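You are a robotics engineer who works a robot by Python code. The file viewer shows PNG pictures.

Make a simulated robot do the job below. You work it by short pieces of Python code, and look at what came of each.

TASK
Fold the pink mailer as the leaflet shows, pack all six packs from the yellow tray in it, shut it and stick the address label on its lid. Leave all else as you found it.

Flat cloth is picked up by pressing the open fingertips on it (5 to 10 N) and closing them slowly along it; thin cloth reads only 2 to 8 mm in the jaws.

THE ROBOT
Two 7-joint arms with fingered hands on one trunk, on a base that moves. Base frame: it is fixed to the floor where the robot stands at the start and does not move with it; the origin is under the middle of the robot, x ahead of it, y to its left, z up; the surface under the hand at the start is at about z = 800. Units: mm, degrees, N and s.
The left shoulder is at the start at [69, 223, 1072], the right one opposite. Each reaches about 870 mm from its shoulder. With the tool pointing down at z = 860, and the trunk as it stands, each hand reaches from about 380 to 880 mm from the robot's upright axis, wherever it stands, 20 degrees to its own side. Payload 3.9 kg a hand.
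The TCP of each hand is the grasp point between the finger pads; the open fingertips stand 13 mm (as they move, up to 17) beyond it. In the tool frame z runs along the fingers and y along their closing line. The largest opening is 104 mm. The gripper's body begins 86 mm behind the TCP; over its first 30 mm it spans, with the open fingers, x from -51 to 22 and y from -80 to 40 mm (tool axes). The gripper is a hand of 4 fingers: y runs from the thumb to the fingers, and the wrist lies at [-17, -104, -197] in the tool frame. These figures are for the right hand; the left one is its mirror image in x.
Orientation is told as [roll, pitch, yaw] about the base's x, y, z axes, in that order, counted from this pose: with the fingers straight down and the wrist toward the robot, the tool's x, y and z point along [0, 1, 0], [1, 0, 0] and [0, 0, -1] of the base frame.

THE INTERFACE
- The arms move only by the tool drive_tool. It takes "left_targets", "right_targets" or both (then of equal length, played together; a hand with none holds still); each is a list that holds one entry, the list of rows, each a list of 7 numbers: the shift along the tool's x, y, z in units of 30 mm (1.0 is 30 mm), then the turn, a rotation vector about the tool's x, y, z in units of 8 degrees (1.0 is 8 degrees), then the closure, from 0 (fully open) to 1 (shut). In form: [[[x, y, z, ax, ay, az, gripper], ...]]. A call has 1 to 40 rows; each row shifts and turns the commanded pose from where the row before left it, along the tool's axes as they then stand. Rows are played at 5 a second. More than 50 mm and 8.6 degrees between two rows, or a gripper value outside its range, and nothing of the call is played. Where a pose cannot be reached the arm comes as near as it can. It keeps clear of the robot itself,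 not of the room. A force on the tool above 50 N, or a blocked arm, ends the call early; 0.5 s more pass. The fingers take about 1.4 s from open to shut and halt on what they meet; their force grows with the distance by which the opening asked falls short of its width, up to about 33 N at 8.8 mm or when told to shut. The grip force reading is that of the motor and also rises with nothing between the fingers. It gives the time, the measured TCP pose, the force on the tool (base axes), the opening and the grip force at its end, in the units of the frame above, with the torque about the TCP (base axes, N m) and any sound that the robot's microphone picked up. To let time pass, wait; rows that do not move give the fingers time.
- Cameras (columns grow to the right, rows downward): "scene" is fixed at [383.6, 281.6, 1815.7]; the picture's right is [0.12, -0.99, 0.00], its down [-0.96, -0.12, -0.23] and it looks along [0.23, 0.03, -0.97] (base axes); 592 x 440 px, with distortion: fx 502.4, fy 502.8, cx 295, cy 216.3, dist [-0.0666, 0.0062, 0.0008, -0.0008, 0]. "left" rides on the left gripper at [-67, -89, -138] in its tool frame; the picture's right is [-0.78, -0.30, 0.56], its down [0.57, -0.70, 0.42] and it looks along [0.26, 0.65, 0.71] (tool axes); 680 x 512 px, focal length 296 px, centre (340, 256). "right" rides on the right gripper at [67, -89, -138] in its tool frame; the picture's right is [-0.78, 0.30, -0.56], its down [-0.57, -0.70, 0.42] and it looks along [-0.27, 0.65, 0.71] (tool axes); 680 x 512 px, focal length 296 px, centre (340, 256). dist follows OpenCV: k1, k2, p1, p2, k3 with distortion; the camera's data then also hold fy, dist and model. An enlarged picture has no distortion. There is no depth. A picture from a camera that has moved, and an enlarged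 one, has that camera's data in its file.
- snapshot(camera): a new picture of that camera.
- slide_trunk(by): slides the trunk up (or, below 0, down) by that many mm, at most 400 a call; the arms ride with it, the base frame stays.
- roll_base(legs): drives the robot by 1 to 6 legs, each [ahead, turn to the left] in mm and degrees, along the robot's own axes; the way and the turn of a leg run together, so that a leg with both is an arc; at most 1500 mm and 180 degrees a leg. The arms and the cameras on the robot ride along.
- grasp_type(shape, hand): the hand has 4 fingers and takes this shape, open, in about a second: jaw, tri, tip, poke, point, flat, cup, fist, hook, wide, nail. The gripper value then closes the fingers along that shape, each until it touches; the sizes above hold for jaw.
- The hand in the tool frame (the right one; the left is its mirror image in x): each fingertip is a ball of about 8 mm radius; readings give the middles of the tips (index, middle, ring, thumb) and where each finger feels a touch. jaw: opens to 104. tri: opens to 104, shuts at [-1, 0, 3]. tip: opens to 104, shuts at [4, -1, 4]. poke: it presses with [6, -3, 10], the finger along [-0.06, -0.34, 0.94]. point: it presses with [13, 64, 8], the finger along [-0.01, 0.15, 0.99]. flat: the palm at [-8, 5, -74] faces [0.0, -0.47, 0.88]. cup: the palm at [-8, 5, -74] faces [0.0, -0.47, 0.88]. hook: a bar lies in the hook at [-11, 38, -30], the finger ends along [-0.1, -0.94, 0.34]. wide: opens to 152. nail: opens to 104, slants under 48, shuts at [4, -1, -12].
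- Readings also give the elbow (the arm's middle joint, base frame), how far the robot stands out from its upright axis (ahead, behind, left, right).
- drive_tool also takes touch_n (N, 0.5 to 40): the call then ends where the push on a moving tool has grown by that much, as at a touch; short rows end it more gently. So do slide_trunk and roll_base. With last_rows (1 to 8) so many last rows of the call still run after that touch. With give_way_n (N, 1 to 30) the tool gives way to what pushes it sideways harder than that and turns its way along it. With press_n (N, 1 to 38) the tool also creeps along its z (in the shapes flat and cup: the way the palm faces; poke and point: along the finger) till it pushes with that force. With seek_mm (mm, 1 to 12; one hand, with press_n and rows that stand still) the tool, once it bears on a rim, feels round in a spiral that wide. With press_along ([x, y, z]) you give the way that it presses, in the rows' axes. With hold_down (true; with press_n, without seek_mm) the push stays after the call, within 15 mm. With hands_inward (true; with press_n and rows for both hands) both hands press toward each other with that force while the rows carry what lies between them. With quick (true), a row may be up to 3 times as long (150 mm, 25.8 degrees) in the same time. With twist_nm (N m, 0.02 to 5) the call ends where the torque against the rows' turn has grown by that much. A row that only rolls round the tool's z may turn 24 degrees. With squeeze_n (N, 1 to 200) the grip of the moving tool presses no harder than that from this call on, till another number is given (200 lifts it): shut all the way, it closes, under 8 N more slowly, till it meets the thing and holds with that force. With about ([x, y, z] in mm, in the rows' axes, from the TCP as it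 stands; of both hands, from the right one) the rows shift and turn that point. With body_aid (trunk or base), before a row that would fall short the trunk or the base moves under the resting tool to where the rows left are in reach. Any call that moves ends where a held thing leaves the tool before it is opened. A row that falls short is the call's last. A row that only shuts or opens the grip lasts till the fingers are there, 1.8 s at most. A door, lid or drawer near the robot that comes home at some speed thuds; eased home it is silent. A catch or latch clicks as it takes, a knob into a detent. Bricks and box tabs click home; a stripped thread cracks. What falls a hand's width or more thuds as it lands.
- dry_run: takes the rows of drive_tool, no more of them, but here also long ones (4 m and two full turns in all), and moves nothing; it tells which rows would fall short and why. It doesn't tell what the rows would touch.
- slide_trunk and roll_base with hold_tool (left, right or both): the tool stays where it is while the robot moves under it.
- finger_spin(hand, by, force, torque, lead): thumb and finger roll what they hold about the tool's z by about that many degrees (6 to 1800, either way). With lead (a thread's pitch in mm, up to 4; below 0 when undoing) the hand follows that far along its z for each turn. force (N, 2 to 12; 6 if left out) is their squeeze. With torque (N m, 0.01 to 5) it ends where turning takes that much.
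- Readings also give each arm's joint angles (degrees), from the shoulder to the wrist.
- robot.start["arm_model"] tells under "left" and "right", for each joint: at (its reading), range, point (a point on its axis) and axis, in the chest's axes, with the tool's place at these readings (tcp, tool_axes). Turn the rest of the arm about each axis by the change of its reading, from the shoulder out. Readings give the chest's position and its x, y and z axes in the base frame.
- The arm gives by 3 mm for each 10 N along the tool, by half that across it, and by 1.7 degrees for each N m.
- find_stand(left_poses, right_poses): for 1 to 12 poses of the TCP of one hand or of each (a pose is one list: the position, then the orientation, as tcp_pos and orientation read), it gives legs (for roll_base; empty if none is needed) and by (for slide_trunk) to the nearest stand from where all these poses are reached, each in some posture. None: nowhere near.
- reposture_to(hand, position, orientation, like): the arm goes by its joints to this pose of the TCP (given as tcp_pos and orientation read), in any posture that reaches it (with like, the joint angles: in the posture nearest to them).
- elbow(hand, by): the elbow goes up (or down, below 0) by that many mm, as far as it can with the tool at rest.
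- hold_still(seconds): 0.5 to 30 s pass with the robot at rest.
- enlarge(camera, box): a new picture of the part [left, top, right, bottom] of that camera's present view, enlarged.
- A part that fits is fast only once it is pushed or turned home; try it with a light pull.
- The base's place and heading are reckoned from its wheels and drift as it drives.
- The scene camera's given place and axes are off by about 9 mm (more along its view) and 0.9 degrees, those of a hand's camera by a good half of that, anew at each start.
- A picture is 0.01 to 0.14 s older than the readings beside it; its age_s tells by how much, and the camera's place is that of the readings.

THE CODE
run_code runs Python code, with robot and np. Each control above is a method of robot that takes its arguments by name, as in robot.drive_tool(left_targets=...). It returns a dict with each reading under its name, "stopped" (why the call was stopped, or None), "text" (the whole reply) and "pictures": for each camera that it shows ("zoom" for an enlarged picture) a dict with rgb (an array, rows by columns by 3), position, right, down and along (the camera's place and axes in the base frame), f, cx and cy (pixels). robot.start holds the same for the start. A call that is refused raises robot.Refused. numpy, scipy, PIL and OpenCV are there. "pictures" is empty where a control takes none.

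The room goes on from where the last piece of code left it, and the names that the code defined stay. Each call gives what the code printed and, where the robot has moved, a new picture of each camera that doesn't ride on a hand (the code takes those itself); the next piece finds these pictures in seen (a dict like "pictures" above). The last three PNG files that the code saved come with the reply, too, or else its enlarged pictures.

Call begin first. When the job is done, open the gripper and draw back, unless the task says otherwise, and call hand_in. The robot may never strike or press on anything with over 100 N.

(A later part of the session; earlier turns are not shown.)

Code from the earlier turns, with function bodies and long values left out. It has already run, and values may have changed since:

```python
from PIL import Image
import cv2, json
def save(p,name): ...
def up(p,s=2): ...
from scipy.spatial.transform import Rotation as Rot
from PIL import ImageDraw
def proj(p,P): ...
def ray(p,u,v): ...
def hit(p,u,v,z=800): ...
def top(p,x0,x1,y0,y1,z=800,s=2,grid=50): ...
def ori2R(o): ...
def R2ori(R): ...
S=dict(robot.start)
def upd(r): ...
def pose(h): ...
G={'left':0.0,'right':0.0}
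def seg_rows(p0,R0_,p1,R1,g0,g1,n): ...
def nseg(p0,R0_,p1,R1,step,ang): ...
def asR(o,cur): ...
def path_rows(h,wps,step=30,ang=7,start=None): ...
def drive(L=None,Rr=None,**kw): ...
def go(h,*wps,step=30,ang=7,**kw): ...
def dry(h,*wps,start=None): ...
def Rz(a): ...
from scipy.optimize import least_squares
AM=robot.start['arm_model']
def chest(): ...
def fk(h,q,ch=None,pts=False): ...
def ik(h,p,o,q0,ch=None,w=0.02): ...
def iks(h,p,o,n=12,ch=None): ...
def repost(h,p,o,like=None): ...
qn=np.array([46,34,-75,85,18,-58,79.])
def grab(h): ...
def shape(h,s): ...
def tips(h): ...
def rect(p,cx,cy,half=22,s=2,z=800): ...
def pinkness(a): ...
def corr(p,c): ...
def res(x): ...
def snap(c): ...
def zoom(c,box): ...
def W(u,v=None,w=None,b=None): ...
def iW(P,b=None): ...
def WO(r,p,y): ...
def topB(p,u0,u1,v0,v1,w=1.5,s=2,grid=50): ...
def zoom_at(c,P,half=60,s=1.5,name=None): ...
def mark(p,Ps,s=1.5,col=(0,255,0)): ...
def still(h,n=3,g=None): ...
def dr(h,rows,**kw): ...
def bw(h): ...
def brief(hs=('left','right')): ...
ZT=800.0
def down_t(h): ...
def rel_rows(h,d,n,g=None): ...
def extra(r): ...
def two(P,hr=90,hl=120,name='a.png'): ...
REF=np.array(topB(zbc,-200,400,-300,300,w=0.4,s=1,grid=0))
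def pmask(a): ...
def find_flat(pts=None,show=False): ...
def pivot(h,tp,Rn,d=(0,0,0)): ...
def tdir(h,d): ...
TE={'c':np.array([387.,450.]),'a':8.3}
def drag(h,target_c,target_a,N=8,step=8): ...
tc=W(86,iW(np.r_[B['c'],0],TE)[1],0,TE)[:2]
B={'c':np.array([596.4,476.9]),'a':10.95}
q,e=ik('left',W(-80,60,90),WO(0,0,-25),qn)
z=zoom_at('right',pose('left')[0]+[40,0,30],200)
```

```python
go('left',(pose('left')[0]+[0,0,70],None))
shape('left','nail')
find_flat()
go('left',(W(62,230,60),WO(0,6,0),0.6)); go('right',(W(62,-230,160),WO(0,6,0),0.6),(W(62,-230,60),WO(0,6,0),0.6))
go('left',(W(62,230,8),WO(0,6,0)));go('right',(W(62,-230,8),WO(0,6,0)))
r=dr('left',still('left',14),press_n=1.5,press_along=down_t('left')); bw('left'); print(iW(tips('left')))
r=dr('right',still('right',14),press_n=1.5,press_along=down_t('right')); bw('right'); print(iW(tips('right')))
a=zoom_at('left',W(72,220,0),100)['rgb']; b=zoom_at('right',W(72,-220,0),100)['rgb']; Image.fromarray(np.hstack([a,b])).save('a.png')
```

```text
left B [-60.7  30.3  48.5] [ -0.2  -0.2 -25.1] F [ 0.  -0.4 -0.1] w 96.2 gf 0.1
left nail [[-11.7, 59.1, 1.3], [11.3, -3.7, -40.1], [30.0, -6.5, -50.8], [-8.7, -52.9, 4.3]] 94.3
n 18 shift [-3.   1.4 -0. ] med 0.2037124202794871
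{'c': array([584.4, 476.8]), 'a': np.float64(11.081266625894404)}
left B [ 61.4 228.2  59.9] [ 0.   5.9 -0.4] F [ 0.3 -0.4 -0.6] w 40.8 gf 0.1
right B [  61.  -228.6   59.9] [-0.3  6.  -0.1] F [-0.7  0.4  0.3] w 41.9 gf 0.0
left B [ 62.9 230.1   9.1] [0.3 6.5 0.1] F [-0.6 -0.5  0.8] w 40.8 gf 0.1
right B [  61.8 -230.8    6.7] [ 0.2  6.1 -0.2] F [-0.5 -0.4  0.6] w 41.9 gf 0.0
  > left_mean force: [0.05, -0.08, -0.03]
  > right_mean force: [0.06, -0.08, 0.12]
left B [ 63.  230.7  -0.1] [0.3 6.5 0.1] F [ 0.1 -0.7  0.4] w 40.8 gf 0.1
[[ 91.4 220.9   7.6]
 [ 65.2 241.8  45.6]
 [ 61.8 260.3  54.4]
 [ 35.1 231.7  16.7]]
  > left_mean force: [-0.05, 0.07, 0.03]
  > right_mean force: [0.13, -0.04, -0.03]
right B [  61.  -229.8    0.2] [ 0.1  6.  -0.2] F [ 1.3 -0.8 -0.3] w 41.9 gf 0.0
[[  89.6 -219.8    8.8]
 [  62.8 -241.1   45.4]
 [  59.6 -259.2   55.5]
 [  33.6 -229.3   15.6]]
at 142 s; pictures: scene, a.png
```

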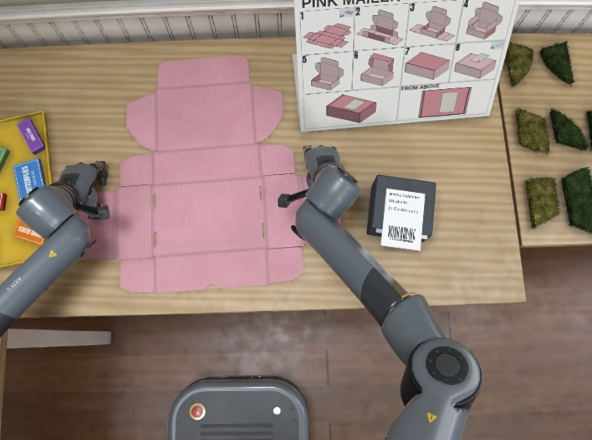

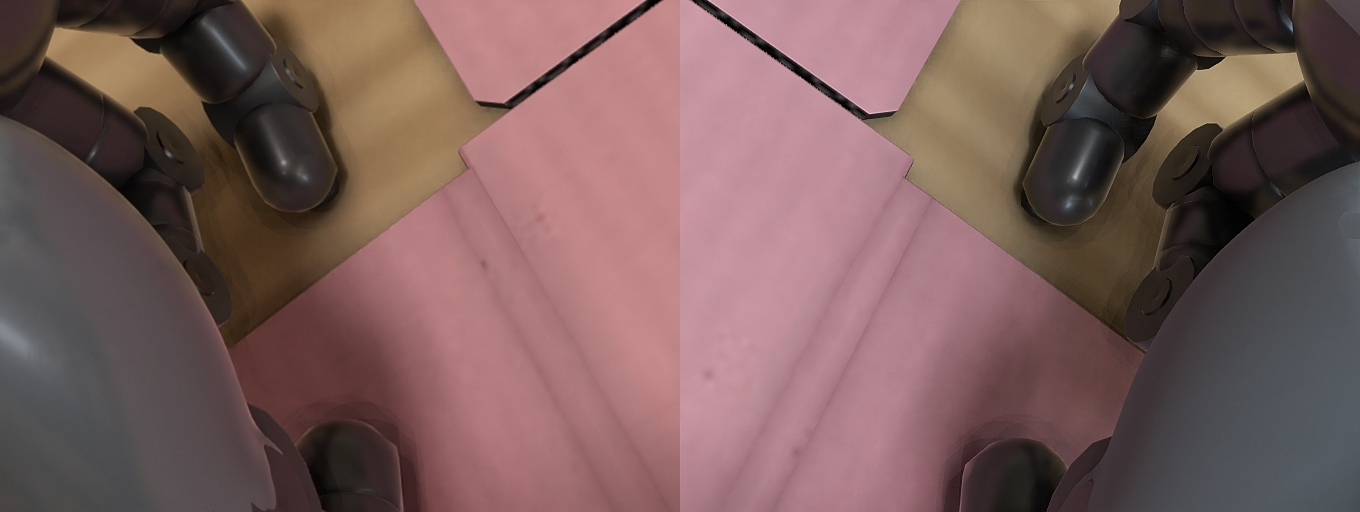

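```python
VERB=False
def both(wl,wr,step=20,ang=5,**kw):
    # lists of waypoints of equal count, played in step
    pl,Rl=pose('left'); pr,Rr_=pose('right'); gl,gr=G['left'],G['right']; L=[];Rr=[]
    for a,b in zip(wl,wr):
        def nx(w,p,R,g): return (p if w[0] is None else np.asarray(w[0],float)),asR(w[1] if len(w)>1 else None,R),(w[2] if len(w)>2 and w[2] is not None else g)
        p1,R1,g1=nx(a,pl,Rl,gl); p2,R2,g2=nx(b,pr,Rr_,gr)
        n=max(nseg(pl,Rl,p1,R1,step,ang),nseg(pr,Rr_,p2,R2,step,ang))
        L+=seg_rows(pl,Rl,p1,R1,gl,g1,n); Rr+=seg_rows(pr,Rr_,p2,R2,gr,g2,n)
        pl,Rl,gl,pr,Rr_,gr=p1,R1,g1,p2,R2,g2
    r=drive(L=L,Rr=Rr,**kw); brief(); return r
r=drive(L=still('left',8),Rr=still('right',8),press_n=2); brief()
zl=pose('left')[0][2]-ZT; zr=pose('right')[0][2]-ZT
Bt={'c':tc,'a':8.3}
Ro=Rz(8.3)@ori2R([0,6,0])
both([(W(49,230,zl),None),(W(49,230,zl,Bt),Ro)],[(W(49,-230,zr),None),(W(49,-230,zr,Bt),Ro)],step=6,press_n=2)
B=dict(Bt); find_flat(); print(iW(np.r_[B['c'],800],TE))
```

```text
left B [ 62.8 230.5  -1.6] [0.2 6.1 0.1] F [0.  0.1 2.4] w 41.4 gf 0.0
right B [  61.  -229.5   -2. ] [ 0.2  5.8 -0.2] F [-0.1  0.6  2.5] w 42.2 gf 0.1
left B [-51.7 230.   -2.1] [-0.   5.9 -2.9] F [ 1.5 -0.9  3.8] w 41.7 gf 0.0
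right B [ -75.1 -230.    -0.3] [-0.2  6.2 -2.8] F [ 0.9 -0.2  2.1] w 41.1 gf 0.0
n 14 shift [-1.6  0.3 -0.4] med 0.4506301047523351
{'c': array([471. , 458.9]), 'a': np.float64(7.937162557570461)}
[84.4 -3.3  0. ]
at 149 s; pictures: scene, 193_zoom.png
```

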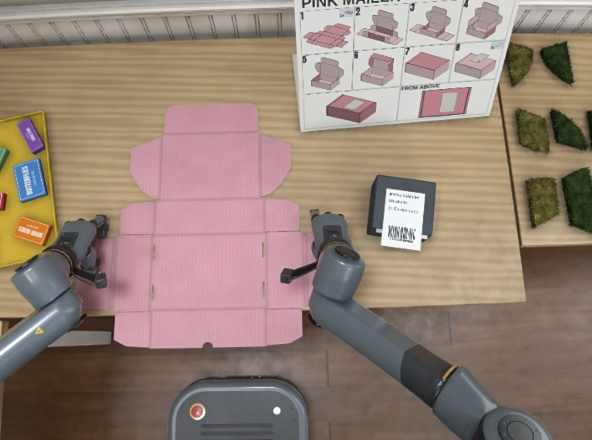

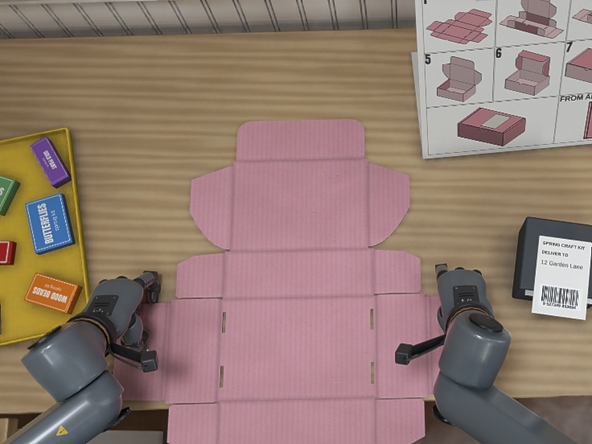

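```python
both([(W(55,230,10),None),(W(55,230,150),WO(0,0,0))],[(W(55,-230,10),None),(W(55,-230,150),WO(0,0,0))])
r=upd(robot.roll_base(legs=[[-100,0]])); print(S['robot x, y, heading'],r['stopped'])
both([(W(-70,170,170),WO(0,10,-10))],[(W(-70,-170,170),WO(0,10,10))])
FP=[(272,173),(272,-173),(371,95),(371,-95),(133,187),(133,-187),(70,272),(70,-272),(-70,272),(-70,-272),(152,112),(152,-112),(40,112),(-40,112),(40,-112),(-40,-112),(77,192),(77,-192),(300,105),(300,-105)]
def match_flat(z,pts=None,rad=24,thr=0.8):
    I=np.array(topB(z,-350,450,-350,350,w=2,s=1,grid=0)); Ip=pinkness(I); Rp=pinkness(REF)
    A=[];Bq=[]
    for (u,v) in pts or FP:
        r0,c0=400-u,300-v; T=Rp[r0-16:r0+17,c0-16:c0+17]; r1,c1=450-u,350-v
        a0,b0=max(r1-16-rad,0),max(c1-16-rad,0)
        m=cv2.matchTemplate(Ip[a0:r1+17+rad,b0:c1+17+rad],T,cv2.TM_CCOEFF_NORMED); _,mx,_,(c,r_)=cv2.minMaxLoc(m)
        if mx>thr: A.append((u,v)); Bq.append((450-(a0+r_+16),350-(b0+c+16)))
    A=np.array(A,float);Bq=np.array(Bq,float)
    f=lambda x:(A@Rz(x[2])[:2,:2].T+x[:2]-Bq).ravel()
    s=least_squares(f,[0,0,0.],loss='cauchy'); print('n',len(A),'shift',s.x,'med',np.median(np.abs(s.fun)).round(2))
    return s.x
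def setB(x): B['c']=W(x[0],x[1],0)[:2]; B['a']=float(B['a']+x[2]); print(B)
def find_flat(pts=None,**k): setB(match_flat(zoom('scene',[50,80,370,360]),pts,**k))
match_flat(snap('left'));match_flat(snap('right'));match_flat(zoom('scene',[50,80,370,360]))
Image.fromarray(np.hstack([snap('left')['rgb'],snap('right')['rgb']])).save('c.png')
```

```text
left B [ 53.9 232.3 149.8] [-0.2  0.4  0.2] F [0.6 0.3 0.1] w 41.3 gf 0.0
right B [  52.5 -230.3  148.2] [0.3 0.1 0.5] F [-0.6 -0.4  0.9] w 41.7 gf 0.0
[-115.3, 384.4, 7.3] None
left B [-65.5 168.5 169. ] [ 0.2  9.9 -9.9] F [-0.2  0.4  0.1] w 41.3 gf 0.0
right B [ -68.5 -169.9  168. ] [-0.1 10.2  9.9] F [ 0.3 -0.1  1. ] w 41.7 gf 0.0
n 16 shift [ 1.  -0.1  0. ] med 0.93
n 17 shift [-0.1 -0.5 -0.1] med 0.42
n 19 shift [-0.4  0.1  0.1] med 0.47
at 154 s; pictures: scene, c.png
```

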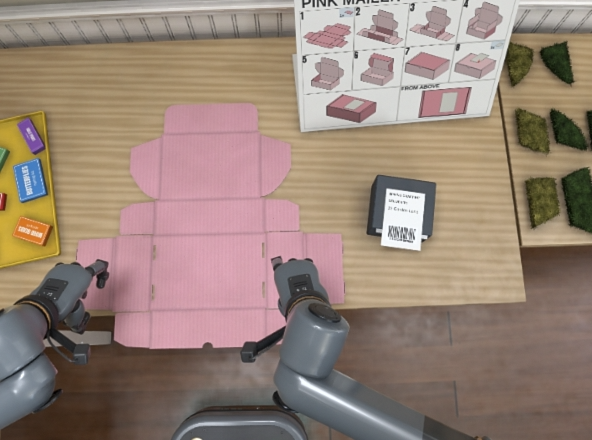

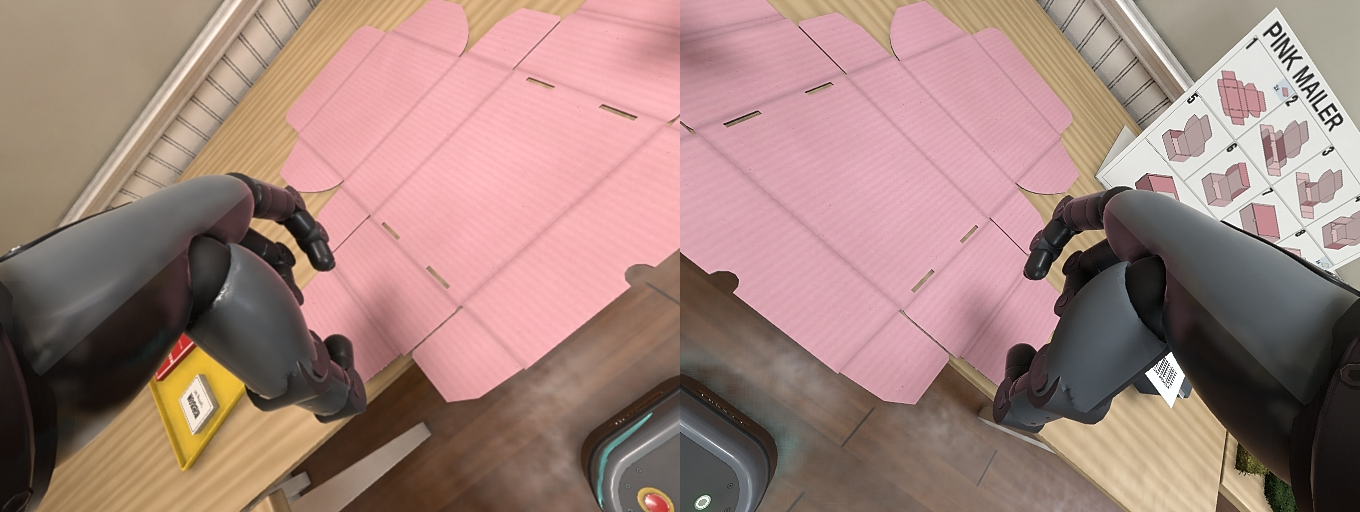

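```python
def at(tp,P,R): return (np.asarray(P,float)-R@np.asarray(tp,float),R)
def margins(h):
    q=np.array(S[h+'_joint angles']); lo,hi=np.array(AM[h]['range']).T; print(h,q,'margin',np.minimum(q-lo,hi-q).min())
shape('left','jaw')
go('left',(W(25,55,70),WO(0,0,-70),0.3),(W(25,55,20),None)); margins('left')
r=dr('left',still('left',8),press_n=14,hold_down=True); bw('left')
TH=np.array([0,-30,-12.])
def fw(th,rho=60,off=9,v=-60):
    t=np.radians(th); P=W(-77-rho*np.cos(t)-off*np.sin(t),v,1+rho*np.sin(t)-off*np.cos(t))
    return at(TH,P,WO(0,-45+0.45*max(th,0),0))
p,R=fw(-8)
go('right',(p+Rz(8)@[-50,0,120],R),(p+Rz(8)@[-60,0,0],R)); margins('right')
go('right',(p,R),step=15); print(iW(tips('right')))
two(W(-140,-60,0),150,200)
```

```text
left jaw [[-12.3, 57.3, 2.9], [10.9, 54.9, 4.1], [34.4, 50.9, 2.4], [0.4, -58.6, 2.1]] 99.3
left B [25.7 55.5 19.1] [ -0.1  -0.2 -70.1] F [-0.  -0.1  0.6] w 70.2 gf 0.1
left [ 46.2  33.  -58.2  73.4  78.9 -46.8 -35.8] margin 56.0
left B [25.  53.7 15.5] [  0.4  -0.6 -69.8] F [-1.8  1.7 15.1] w 73.3 gf 0.1
right B [-164.4  -60.9   -5.1] [  0.1 -44.9   0.3] F [-0.3 -0.2  0.1] w 41.7 gf 0.0
right [ 14.6  36.9 -85.9  88.7 -70.  -75.4 125.2] margin 39.599999999999994
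right B [-104.6  -60.    -4.2] [  0.2 -45.   -0.2] F [ 0.6  0.1 -0.3] w 41.7 gf 0.0
[[ -93.6  -50.8   24.3]
 [-138.6  -71.4   25.7]
 [-148.5  -89.4   29.5]
 [-133.8  -59.6  -15.9]]
at 165 s; pictures: scene, a.png
```

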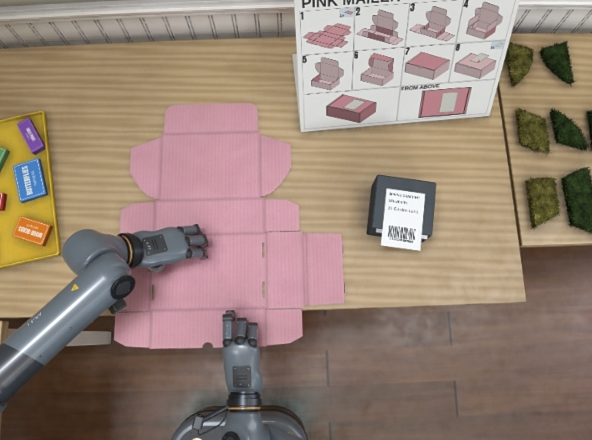

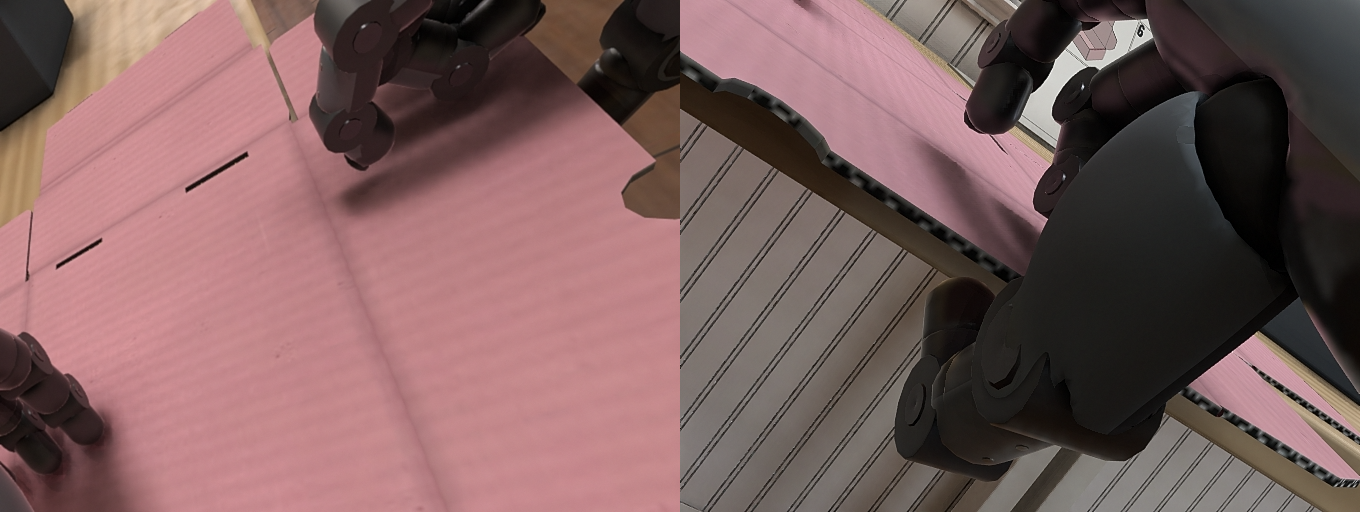

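```python
def meanF(h,n=5):
    r=dr(h,still(h,n)); F=np.array(r[h+'_mean force'])@Rz(B['a']); return F
np.set_printoptions(precision=2)
print('F0',meanF('right'))
prev=-8
for th in (15,30,60,90):
    go('right',*[fw(t) for t in np.linspace(prev,th,4)[1:]],step=10); prev=th
    print(th,meanF('right'))
two(W(-77,-40,50),200,200,'a.png')
go('right',*[fw(t) for t in (80,70,60,50)],step=10); print(meanF('right'))
two(W(-77,-40,50),200,200,'b.png')
```

```text
F0 [-0.01  0.02 -0.1 ]
right B [-107.1   -59.39   14.6 ] [ -0.5  -38.2    0.66] F [ 0.69 -0.1  -3.9 ] w 42.0 gf 0.0
15 [ 0.39 -0.34 -3.65]
right B [-100.29  -61.25   29.5 ] [  0.5  -31.8   -0.44] F [-1.68 -1.18 -3.5 ] w 41.9 gf 0.0
30 [-1.55 -0.23 -4.07]
right B [-82.1  -62.58  46.6 ] [ -0.   -17.7    0.46] F [-2.03 -2.24 -4.7 ] w 41.8 gf 0.0
60 [-2.16 -1.66 -4.06]
right B [-54.66 -62.06  54.1 ] [-0.   -4.8  -0.24] F [-2.9 -0.5 -1.5] w 41.7 gf 0.0
90 [-2.96 -0.91 -1.47]
right B [-92.04 -58.56  40.5 ] [  0.   -21.8    0.16] F [-0.51 -0.03  0.2 ] w 41.7 gf 0.1
[ 0.24 -0.15  0.14]
at 178 s; pictures: scene, a.png, b.png
```

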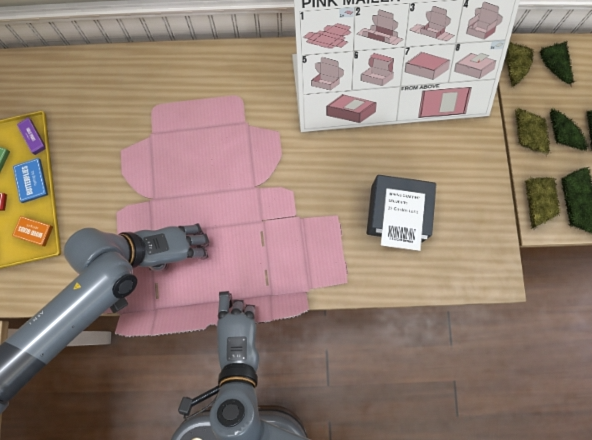

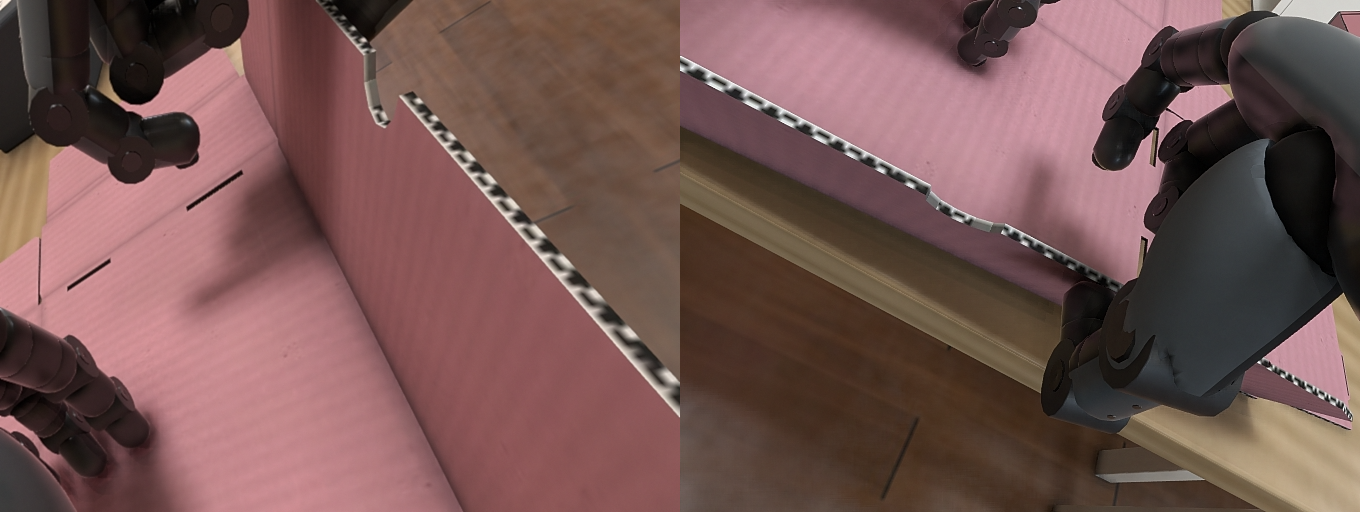

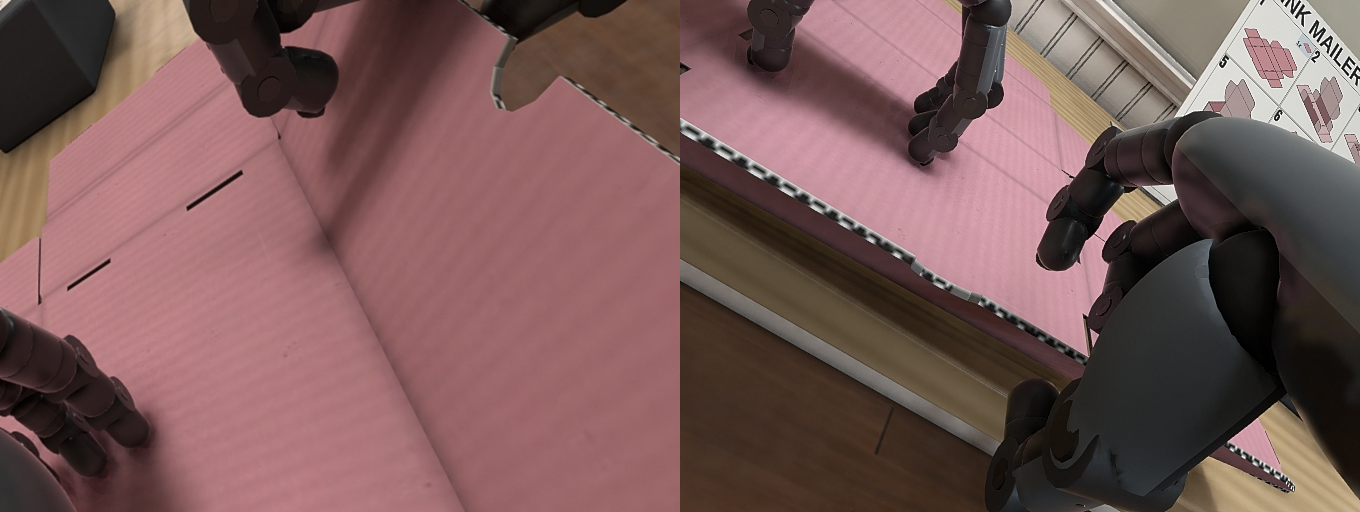

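```python
PAN={}
def addp(n,par,hp,ax,poly): PAN[n]=dict(par=par,hp=np.array([hp[0],hp[1],1.]),ax=np.array(ax,float),poly=np.array([[a,b,1.] for a,b in poly]))
addp('base',None,(0,0),(0,1,0),[(-76.5,-117.5),(76.5,-117.5),(76.5,117.5),(-76.5,117.5)])
addp('F','base',(-76.5,0),(0,1,0),[(-76.5,-115),(-152,-115),(-152,-11),(-142,0),(-152,11),(-152,115),(-76.5,115)])
addp('K','base',(76.5,0),(0,-1,0),[(76.5,-115),(151.5,-115),(151.5,115),(76.5,115)])
addp('lid','K',(151.5,0),(0,-1,0),[(151.5,-107),(301,-107),(301,107),(151.5,107)])
addp('tuck','lid',(301,0),(0,-1,0),[(301,-102),(350,-102),(365,-96),(371,-82),(371,82),(365,96),(350,102),(301,102)])
for s,n in((1,'L'),(-1,'R')):
    addp('eF'+n,'F',(0,115*s),(s,0,0),[(-80,115*s),(-80,187*s),(-134,187*s),(-146,163*s),(-149,115*s)])
    addp('eK'+n,'K',(0,115*s),(s,0,0),[(80,115*s),(80,187*s),(134,187*s),(146,163*s),(149,115*s)])
    addp('w'+n,'lid',(0,107*s),(s,0,0),[(154,107*s),(160,128*s),(180,151*s),(218,173*s),(272,173*s),(294,107*s)])
    addp('o'+n,'base',(0,117.5*s),(s,0,0),[(-77.5,117.5*s),(-77.5,193*s),(77.5,193*s),(77.5,117.5*s)])
    addp('r'+n,'o'+n,(0,193.5*s),(s,0,0),[(-74,193.5*s),(-74,199.5*s),(74,199.5*s),(74,193.5*s)])
    addp('i'+n,'r'+n,(0,199.5*s),(s,0,0),[(-74,199.5*s),(-71,272.5*s),(71,272.5*s),(74,199.5*s)])
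A={n:0.0 for n in PAN}
def xf(n,A_=None):
    A_=A_ or A; p=PAN[n]
    R,t=(np.eye(3),np.zeros(3)) if p['par'] is None else xf(p['par'],A_)
    if n=='base': return R,t
    Ri=Rot.from_rotvec(p['ax']*np.radians(A_[n])).as_matrix()
    return R@Ri,R@(p['hp']-Ri@p['hp'])+t
def pt(n,u,v,w=1.0,A_=None):
    R,t=xf(n,A_); return R@np.array([u,v,w])+t
def wire(p,s=1.0,A_=None,b=None,only=None):
    im=Image.fromarray(up(p,s) if s!=1 else p['rgb']); d=ImageDraw.Draw(im,'RGBA')
    for n,q in PAN.items():
        if only and n not in only: continue
        R,t=xf(n,A_); P=q['poly']@R.T+t; P=np.vstack([P,P[:1]])
        for a,b_ in zip(P[:-1],P[1:]):
            uv=(proj(p,W(np.linspace(a,b_,6),b=b))+0.5)*s-0.5
            for c,e in zip(uv[:-1],uv[1:]):
                if np.isfinite(c).all() and np.isfinite(e).all() and np.abs(np.r_[c,e]).max()<5000: d.line([tuple(c),tuple(e)],fill=(0,255,0,150))
    return im
go('right',(pose('right')[0]+Rz(8)@[-50,-20,10],None),(W(-150,-230,90),WO(0,-15,25)))
setB(match_flat(zoom('scene',[50,80,370,360]),rad=45,thr=0.75)); find_flat()
A['F']=55
zs=zoom('scene',[50,90,370,360]); r_=snap('right')
wire(zs,1.5).save('a.png'); wire(r_,1.5).save('b.png')
```

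```text
right B [-151.4 -229.4   90.2] [  0.1  -15.4   24.56] F [0. 0. 0.] w 42.0 gf 0.1
n 18 shift [13.26 -2.15  5.32] med 0.89
{'c': array([484.4 , 458.61]), 'a': 13.260285485542756}
n 18 shift [-0.54 -0.24  0.19] med 0.36
{'c': array([483.93, 458.25]), 'a': 13.450670826917259}
at 180 s; pictures: scene, a.png, b.png
```

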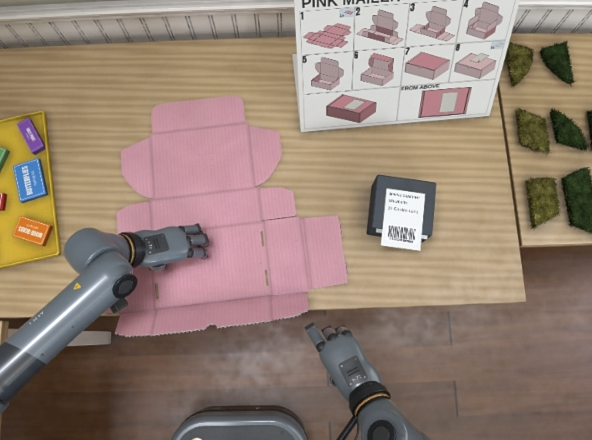

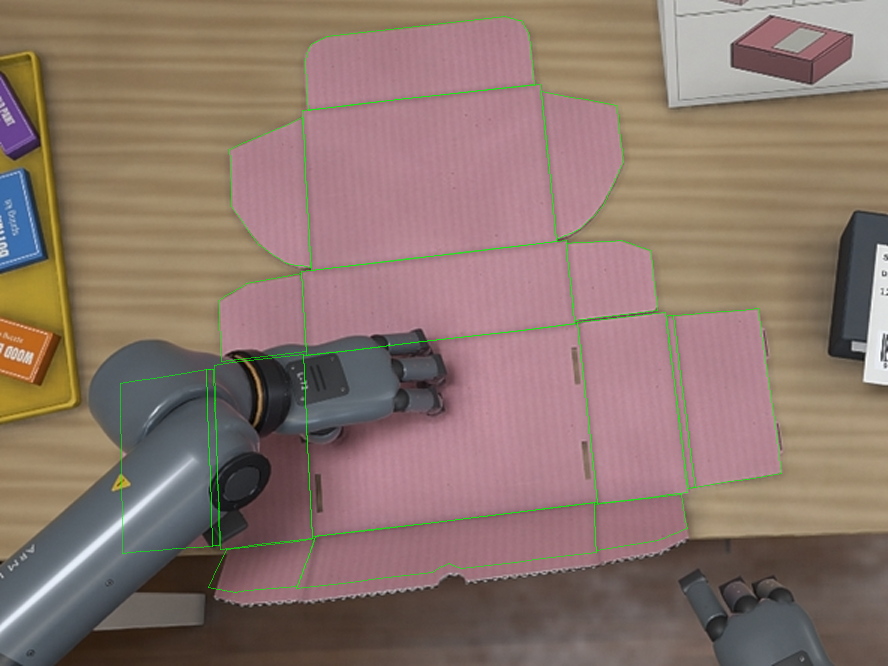

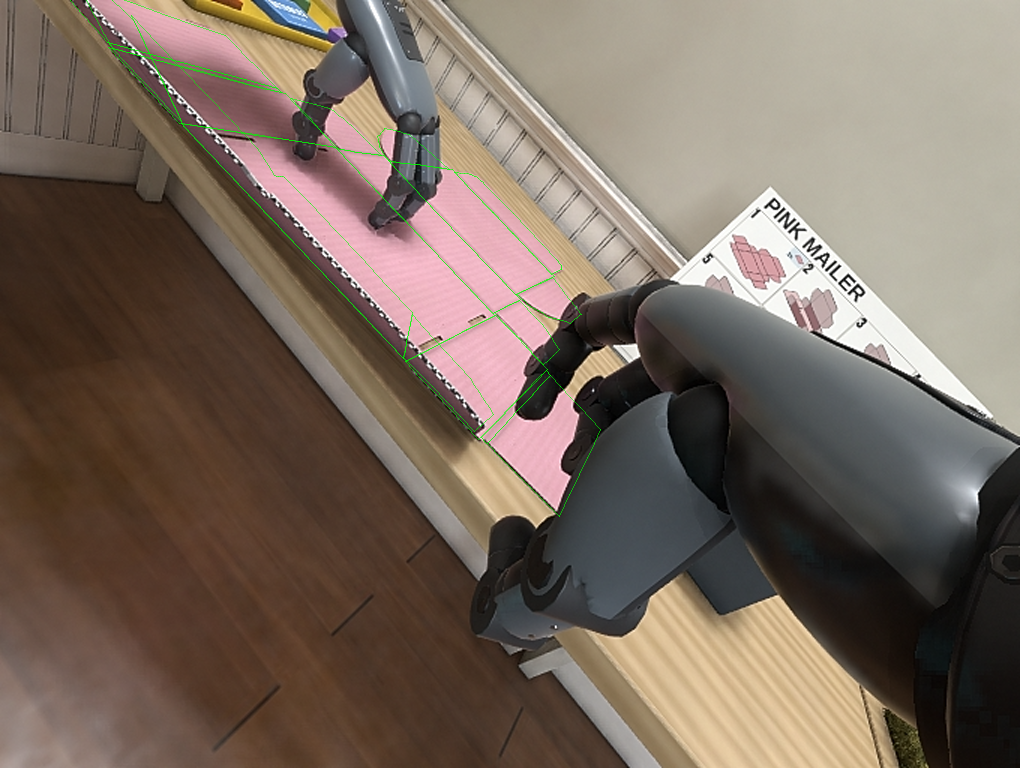

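```python
A['F']=42
go('left',(pose('left')[0]+[0,0,100],None))
both([(W(-60,230,200),WO(0,-30,-55))],[(W(-20,-60,170),WO(0,0,0))])
def side(p,h,xp=12,ax='x',s=2):
    P,R=pose(h)
    zs=np.arange(-260,30,1/s); ys=np.arange(-170,130,1/s)
    Z,Y=np.meshgrid(zs,ys,indexing='ij')
    T=np.stack([Z*0+xp,Y,Z],-1)
    uv=np.nan_to_num(proj(p,T@R.T+P),nan=-10).astype(np.float32)
    im=Image.fromarray(cv2.remap(p['rgb'],uv[...,0],uv[...,1],cv2.INTER_CUBIC)); d=ImageDraw.Draw(im,'RGBA')
    for z in range(-250,30,25): d.line([(0,(z+260)*s),(600,(z+260)*s)],fill=(0,255,255,60)); d.text((2,(z+260)*s),str(z),fill=(0,0,255,255))
    for y in range(-150,130,25): d.line([((y+170)*s,0),((y+170)*s,600)],fill=(0,255,255,60)); d.text(((y+170)*s,2),str(y),fill=(0,0,255,255))
    return np.array(im)
l=snap('left'); c=pose('right'); print((l['position']-c[0])@c[1]); Image.fromarray(l['rgb']).save('a.png')
```

```text
STOPPED stopped in row 3 (left hand): the held thing left the tool; the commanded pose is now the measured one
left B [21.07 55.98 31.7 ] [ -0.1   -0.2  -75.45] F [-0.28 -0.75 -0.3 ] w 72.5 gf 0.1
left B [-61.39 231.37 203.  ] [  0.1  -29.9  -55.35] F [-0.31 -0.44  0.  ] w 72.5 gf 0.1
right B [-21.33 -59.83 172.3 ] [-0.1  -0.2   0.15] F [-0.29  0.07 -0.4 ] w 42.0 gf 0.2
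[ 370.34 -179.88  -99.81]
at 185 s; pictures: scene, a.png
```

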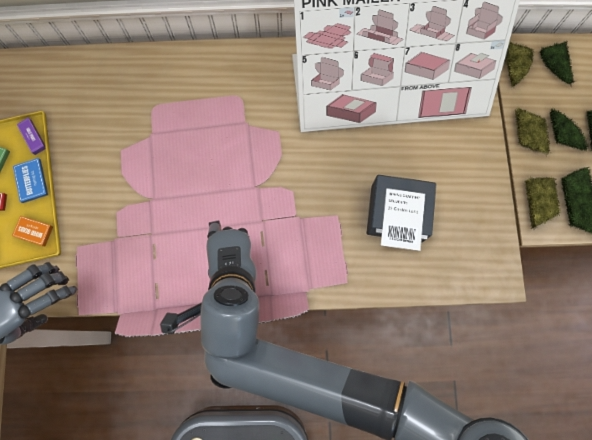

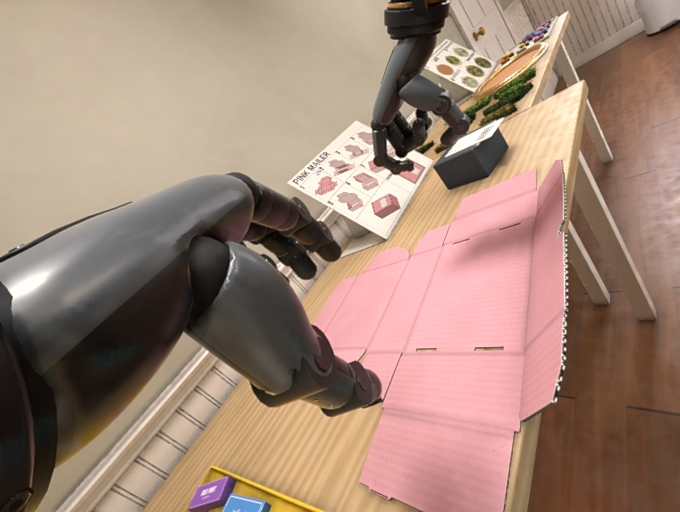

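```python
class Halt(Exception): pass
def go(h,*wps,step=30,ang=7,quiet=False,**kw):
    rows=path_rows(h,wps,step,ang)
    r=dr(h,rows,**kw)
    if r['stopped'] and 'left the tool' in r['stopped'] and len(wps)==1 and not kw.get('holding'):
        r=dr(h,path_rows(h,wps,step,ang),**kw)
    if not quiet: brief([h])
    if (r['stopped'] and not ('touch_n' in kw and 'as much as was asked' in r['stopped'])) or 'out of reach' in r['text']: raise Halt(r['stopped'] or 'reach')
    return r
CAMT={'left':np.array([-67,-89,-138.]),'right':np.array([67,-89,-138.])}
go('right',(W(-40,-80,90),WO(0,0,0)))
go('left',at(CAMT['left'],W(-110,290,215),WO(0,-42,-50))); margins('left')
ims=[]
def shot():
    z=zoom_at('left',pose('right')[0]+pose('right')[1]@[0,-30,-110],150); ims.append(side(z,'right')); print(S['right_fingertips'])
shot()
for sh,g in(('point',0),('poke',0),('flat',0),('tip',1.0),('jaw',0.9)):
    shape('right',sh)
    dr('right',still('right',6,g)); shot()
Image.fromarray(np.vstack([np.hstack(ims[:3]),np.hstack(ims[3:])])).save('a.png')
```

```text
right B [-42.83 -80.09  88.7 ] [-0.1  -0.3   0.25] F [0.19 0.78 0.1 ] w 42.0 gf 0.2
left B [ 43.76 209.72 171.4 ] [ -0.2  -42.4  -49.85] F [-0.59  0.55  0.9 ] w 72.5 gf 0.0
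left [ 10.3  52.1 -16.7 100.5 111.  -26.1 -59.6] margin 43.5
[[9.3, 27.9, -12.4], [-11.3, -2.9, -45.2], [-29.3, -7.1, -54.9], [0.3, -28.9, -12.6]]
right point [[12.5, 66.5, -1.8], [-10.6, -7.1, -52.8], [-30.5, -9.3, -58.2], [19.6, 32.4, -26.7]] 0.2
[[13.4, 62.5, 0.7], [-10.5, -6.2, -55.6], [-29.9, -10.6, -62.7], [19.4, 29.3, -26.0]]
right poke [[5.9, -5.9, 0.7], [-11.3, -3.1, -44.0], [-30.5, -6.9, -48.3], [17.2, 0.9, -33.6]] 0.2
[[5.4, -9.2, -1.3], [-11.0, -4.1, -46.3], [-30.3, -6.5, -53.9], [17.6, -2.7, -34.1]]
right flat [[15.7, 90.9, -18.9], [-11.6, 98.9, -13.0], [-37.3, 89.0, -16.3], [45.7, 53.3, -44.0]] 0.2
[[15.5, 92.6, -21.0], [-11.3, 106.0, -19.1], [-39.0, 96.7, -22.6], [41.5, 55.8, -46.3]]
right tip [[12.5, 58.8, 2.6], [-11.2, -3.0, -43.9], [-30.5, -6.6, -50.7], [7.6, -53.1, 3.1]] 95.5
[[6.0, -13.9, -3.0], [-10.9, -1.6, -51.3], [-29.0, -6.7, -61.9], [-4.0, 7.5, -5.5]]
right jaw [[12.1, 52.7, 5.0], [-10.9, 55.6, 3.7], [-34.0, 51.8, 2.0], [-0.3, -54.9, 3.4]] 93.8
[[7.8, 13.4, 4.7], [-11.0, 13.1, 4.4], [-30.7, 15.1, 1.4], [0.5, -14.6, 2.3]]
at 206 s; pictures: scene, a.png
```

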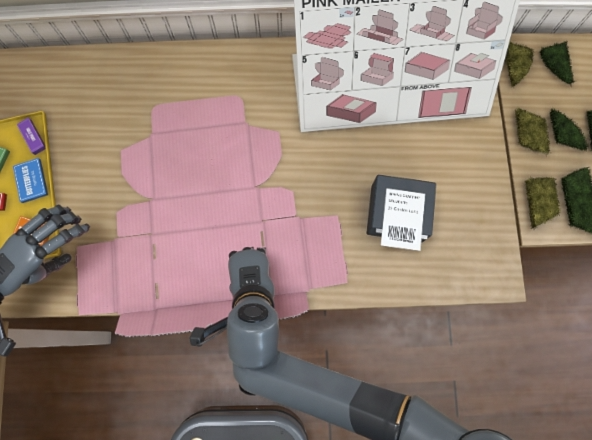

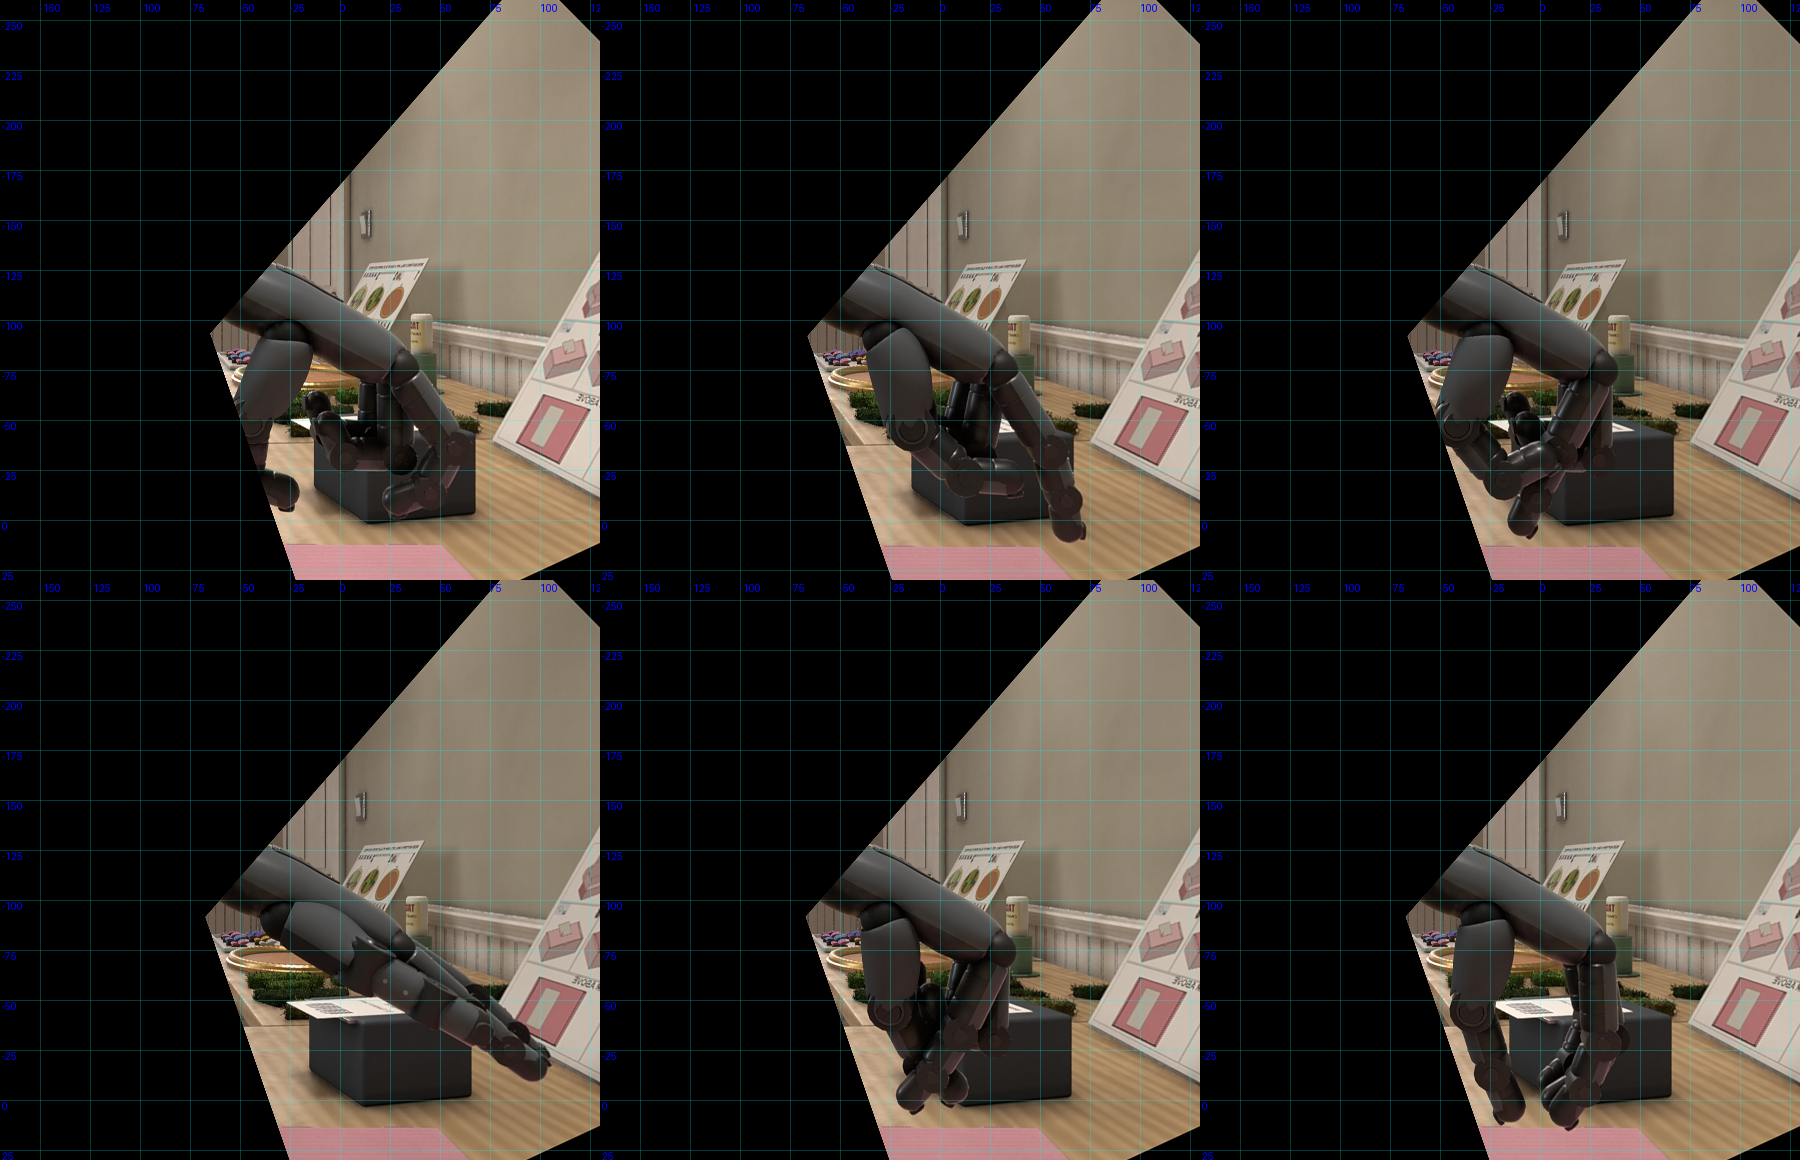

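```python
MI,MM,MR,TC=(12,30,-75),(-11,33,-73),(-34,28,-76),(10,-25,-92)
CUR_M=[MM,(-11,30,-30),(-11,2,-30),(-11,-5,-50)]; CUR_R=[MR,(-33,22,-35),(-31,-3,-38),(-29,-8,-58)]
def chains(sh,g):
    L=lambda a,b,t:[tuple(np.array(x)*(1-t)+np.array(y)*t) for x,y in zip(a,b)]
    if sh in('jaw','tip','tri','wide'):
        I=L([MI,(12,56,-37),(12,60,-12),(12,59,3)],[MI,(10,30,-30),(8,16,-8),(7,8,4)],g)
        T=L([TC,(6,-48,-52),(2,-57,-18),(0,-60,2)],[TC,(6,-26,-44),(2,-15,-13),(0,-9,3)],g)
        M=L([MM,(-11,58,-36),(-11,61,-11),(-11,60,4)],[MM,(-11,31,-29),(-11,16,-8),(-11,8,4)],g)
        Rg=L([MR,(-35,56,-39),(-35,60,-14),(-35,60,0)],[MR,(-32,28,-32),(-31,15,-11),(-30,8,0)],g)
        if sh=='tip': M,Rg=CUR_M,CUR_R
        if sh=='tri': Rg=CUR_R
    elif sh=='nail':
        t=(g-0.6)/0.4
        I=L([MI,(12,58,-37),(11,44,-15),(10,27,-11)],[MI,(10,42,-31),(8,24,-14),(6,8,-11)],t)
        T=L([TC,(5,-42,-47),(1,-47,-18),(0,-28,-12)],[TC,(5,-28,-44),(2,-27,-18),(2,-9,-12)],t); M,Rg=CUR_M,CUR_R
    elif sh=='point':
        I=[MI,(13,55,-35),(13,62,-12),(13,64,2)]; T=[TC,(15,-14,-46),(18,10,-23),(19,33,-26)]; M=[MM,(-11,20,-30),(-11,-4,-36),(-11,-7,-55)]; Rg=CUR_R
    elif sh=='poke':
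        I=[MI,(9,8,-35),(7,-2,-12),(5,-8,1)]; T=[TC,(12,-40,-46),(15,-18,-18),(17,0,-34)]; M,Rg=CUR_M,CUR_R
    elif sh=='flat':
        I=[MI,(14,65,-48),(15,84,-31),(16,95,-21)]; M=[MM,(-11,72,-47),(-11,93,-29),(-11,105,-18)]; Rg=[MR,(-37,66,-49),(-38,86,-31),(-39,96,-21)]; T=[TC,(28,14,-70),(36,42,-54),(43,57,-45)]
    return dict(index=I,middle=M,ring=Rg,thumb=T)
def spheres(h,sh,g):
    P=[];r=[];nm=[]
    for n,c in chains(sh,g).items():
        rad=[16,12,9.5,8.5] if n=='thumb' else [10,9,8.5,8]
        for k in range(3):
            for t in np.linspace(0,1,[5,4,3][k],endpoint=False): P.append(np.array(c[k])*(1-t)+np.array(c[k+1])*t); r.append(rad[k]*(1-t)+rad[k+1]*t); nm.append(n+str(k))
        P.append(np.array(c[3],float)); r.append(rad[3]); nm.append(n+'2')
    for x in(-35,-13,9):
        for t in np.linspace(0,1,5): P.append(np.array([x,20-65*t,-82-35*t])); r.append(15+2*t); nm.append('palm')
    for t,rr in((0,32),(.3,40),(.6,46),(1,48)): P.append(np.array([-17,-58-65*t,-136-86*t])); r.append(rr); nm.append('wrist')
    for t,rr in((0,20),(.3,10),(.6,10)): P.append(np.array([67-60*t,-92,-143-20*t])); r.append(rr); nm.append('cam')
    P=np.array(P)
    if h=='left': P=P*[-1,1,1]
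    return P,np.array(r,float),nm
def poly_dist(P,n,A_):
    R,t=xf(n,A_); Q=(P-t)@R; poly=PAN[n]['poly'][:,:2]; q=Q[:,:2]; dz=np.abs(Q[:,2]-1)
    a=poly; b=np.roll(poly,-1,0); e=b-a
    tt=np.clip(((q[:,None]-a)*e).sum(-1)/(e*e).sum(-1),0,1); d=np.linalg.norm(q[:,None]-(a+tt[...,None]*e),axis=-1).min(1)
    cr=((a[:,1]>q[:,None,1])!=(b[:,1]>q[:,None,1]))&(q[:,None,0]<e[:,0]*(q[:,None,1]-a[:,1])/(e[:,1]+1e-12)+a[:,0])
    d=np.where(cr.sum(1)%2==1,0,d)
    return np.hypot(d,dz)-1
OBJ={'printer':dict(c=np.array([650,80.]),a=0,hs=(70,68,95))}
def clear(h,pR,sh=None,g=None,A_=None,lim=8,other=None,skip=(),pr=True):
    sh=sh or S[h+'_shape']; g=G[h] if g is None else g; A_={**A,**(A_ or {})}
    P,r,nm=spheres(h,sh,g); Pw=P@pR[1].T+pR[0]; Pb=iW(Pw); out={}
    def add(k,d):
        for i in np.where(d<lim)[0]:
            key=(nm[i],k); out[key]=min(out.get(key,1e9),d[i])
    for n in PAN:
        if n not in skip: add(n,poly_dist(Pb,n,A_)-r)
    Pt=iW(Pw,TE); add('table',np.hypot(np.maximum(-Pt[:,0],0),np.maximum(Pt[:,2],0))-r)
    for k,o in OBJ.items():
        Q=np.abs(iW(Pw,o))-o['hs']; add(k,np.linalg.norm(np.maximum(Q,0),axis=1)-r)
    if other is not None:
        oh='left' if h=='right' else 'right'
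        if other is True: other=(pose(oh),S[oh+'_shape'],G[oh])
        P2,r2,n2=spheres(oh,other[1],other[2]); P2=P2@other[0][1].T+other[0][0]
        add('OTHER',(np.linalg.norm(Pw[:,None]-P2,axis=-1)-r2).min(1)-r-8)
    s=' '.join(f'{a}/{b}:{d:.0f}' for (a,b),d in sorted(out.items(),key=lambda x:x[1]))
    if pr: print('  ',s or 'clear')
    return out
def drawhand(im,p,h,pR,sh,g,s=1,col=(255,255,0,160)):
    P,r,nm=spheres(h,sh,g); Pw=P@pR[1].T+pR[0]; d=ImageDraw.Draw(im,'RGBA'); uv=(proj(p,Pw)+.5)*s-.5; z=(Pw-p['position'])@p['along']
    for (u,v),rr,zz in zip(uv,r,z):
        if zz>30 and np.isfinite(u): k=rr*p['f']/zz*s; d.ellipse([u-k,v-k,u+k,v+k],outline=col)
    return im
shape('right','nail'); dr('right',still('right',6,0.6))
go('left',at(CAMT['left'],W(-170,330,300),WO(0,-42,-45)))
l=snap('left'); im=wire(l,1.5); drawhand(im,l,'right',pose('right'),'nail',0.6,1.5); im.save('a.png')
zs=zoom('scene',[120,150,460,440]); im=wire(zs,1.5); drawhand(im,zs,'right',pose('right'),'nail',0.6,1.5); im.save('b.png')
```

```text
right nail [[12.8, 57.3, 3.1], [-11.2, -2.4, -44.6], [-30.5, -7.5, -49.8], [0.4, -59.9, 1.1]] 99.7
left B [-11.56 263.46 258.1 ] [  0.7  -41.8  -45.25] F [-0.55 -0.59 -0.2 ] w 72.5 gf 0.1
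at 211 s; pictures: scene, a.png, b.png
```

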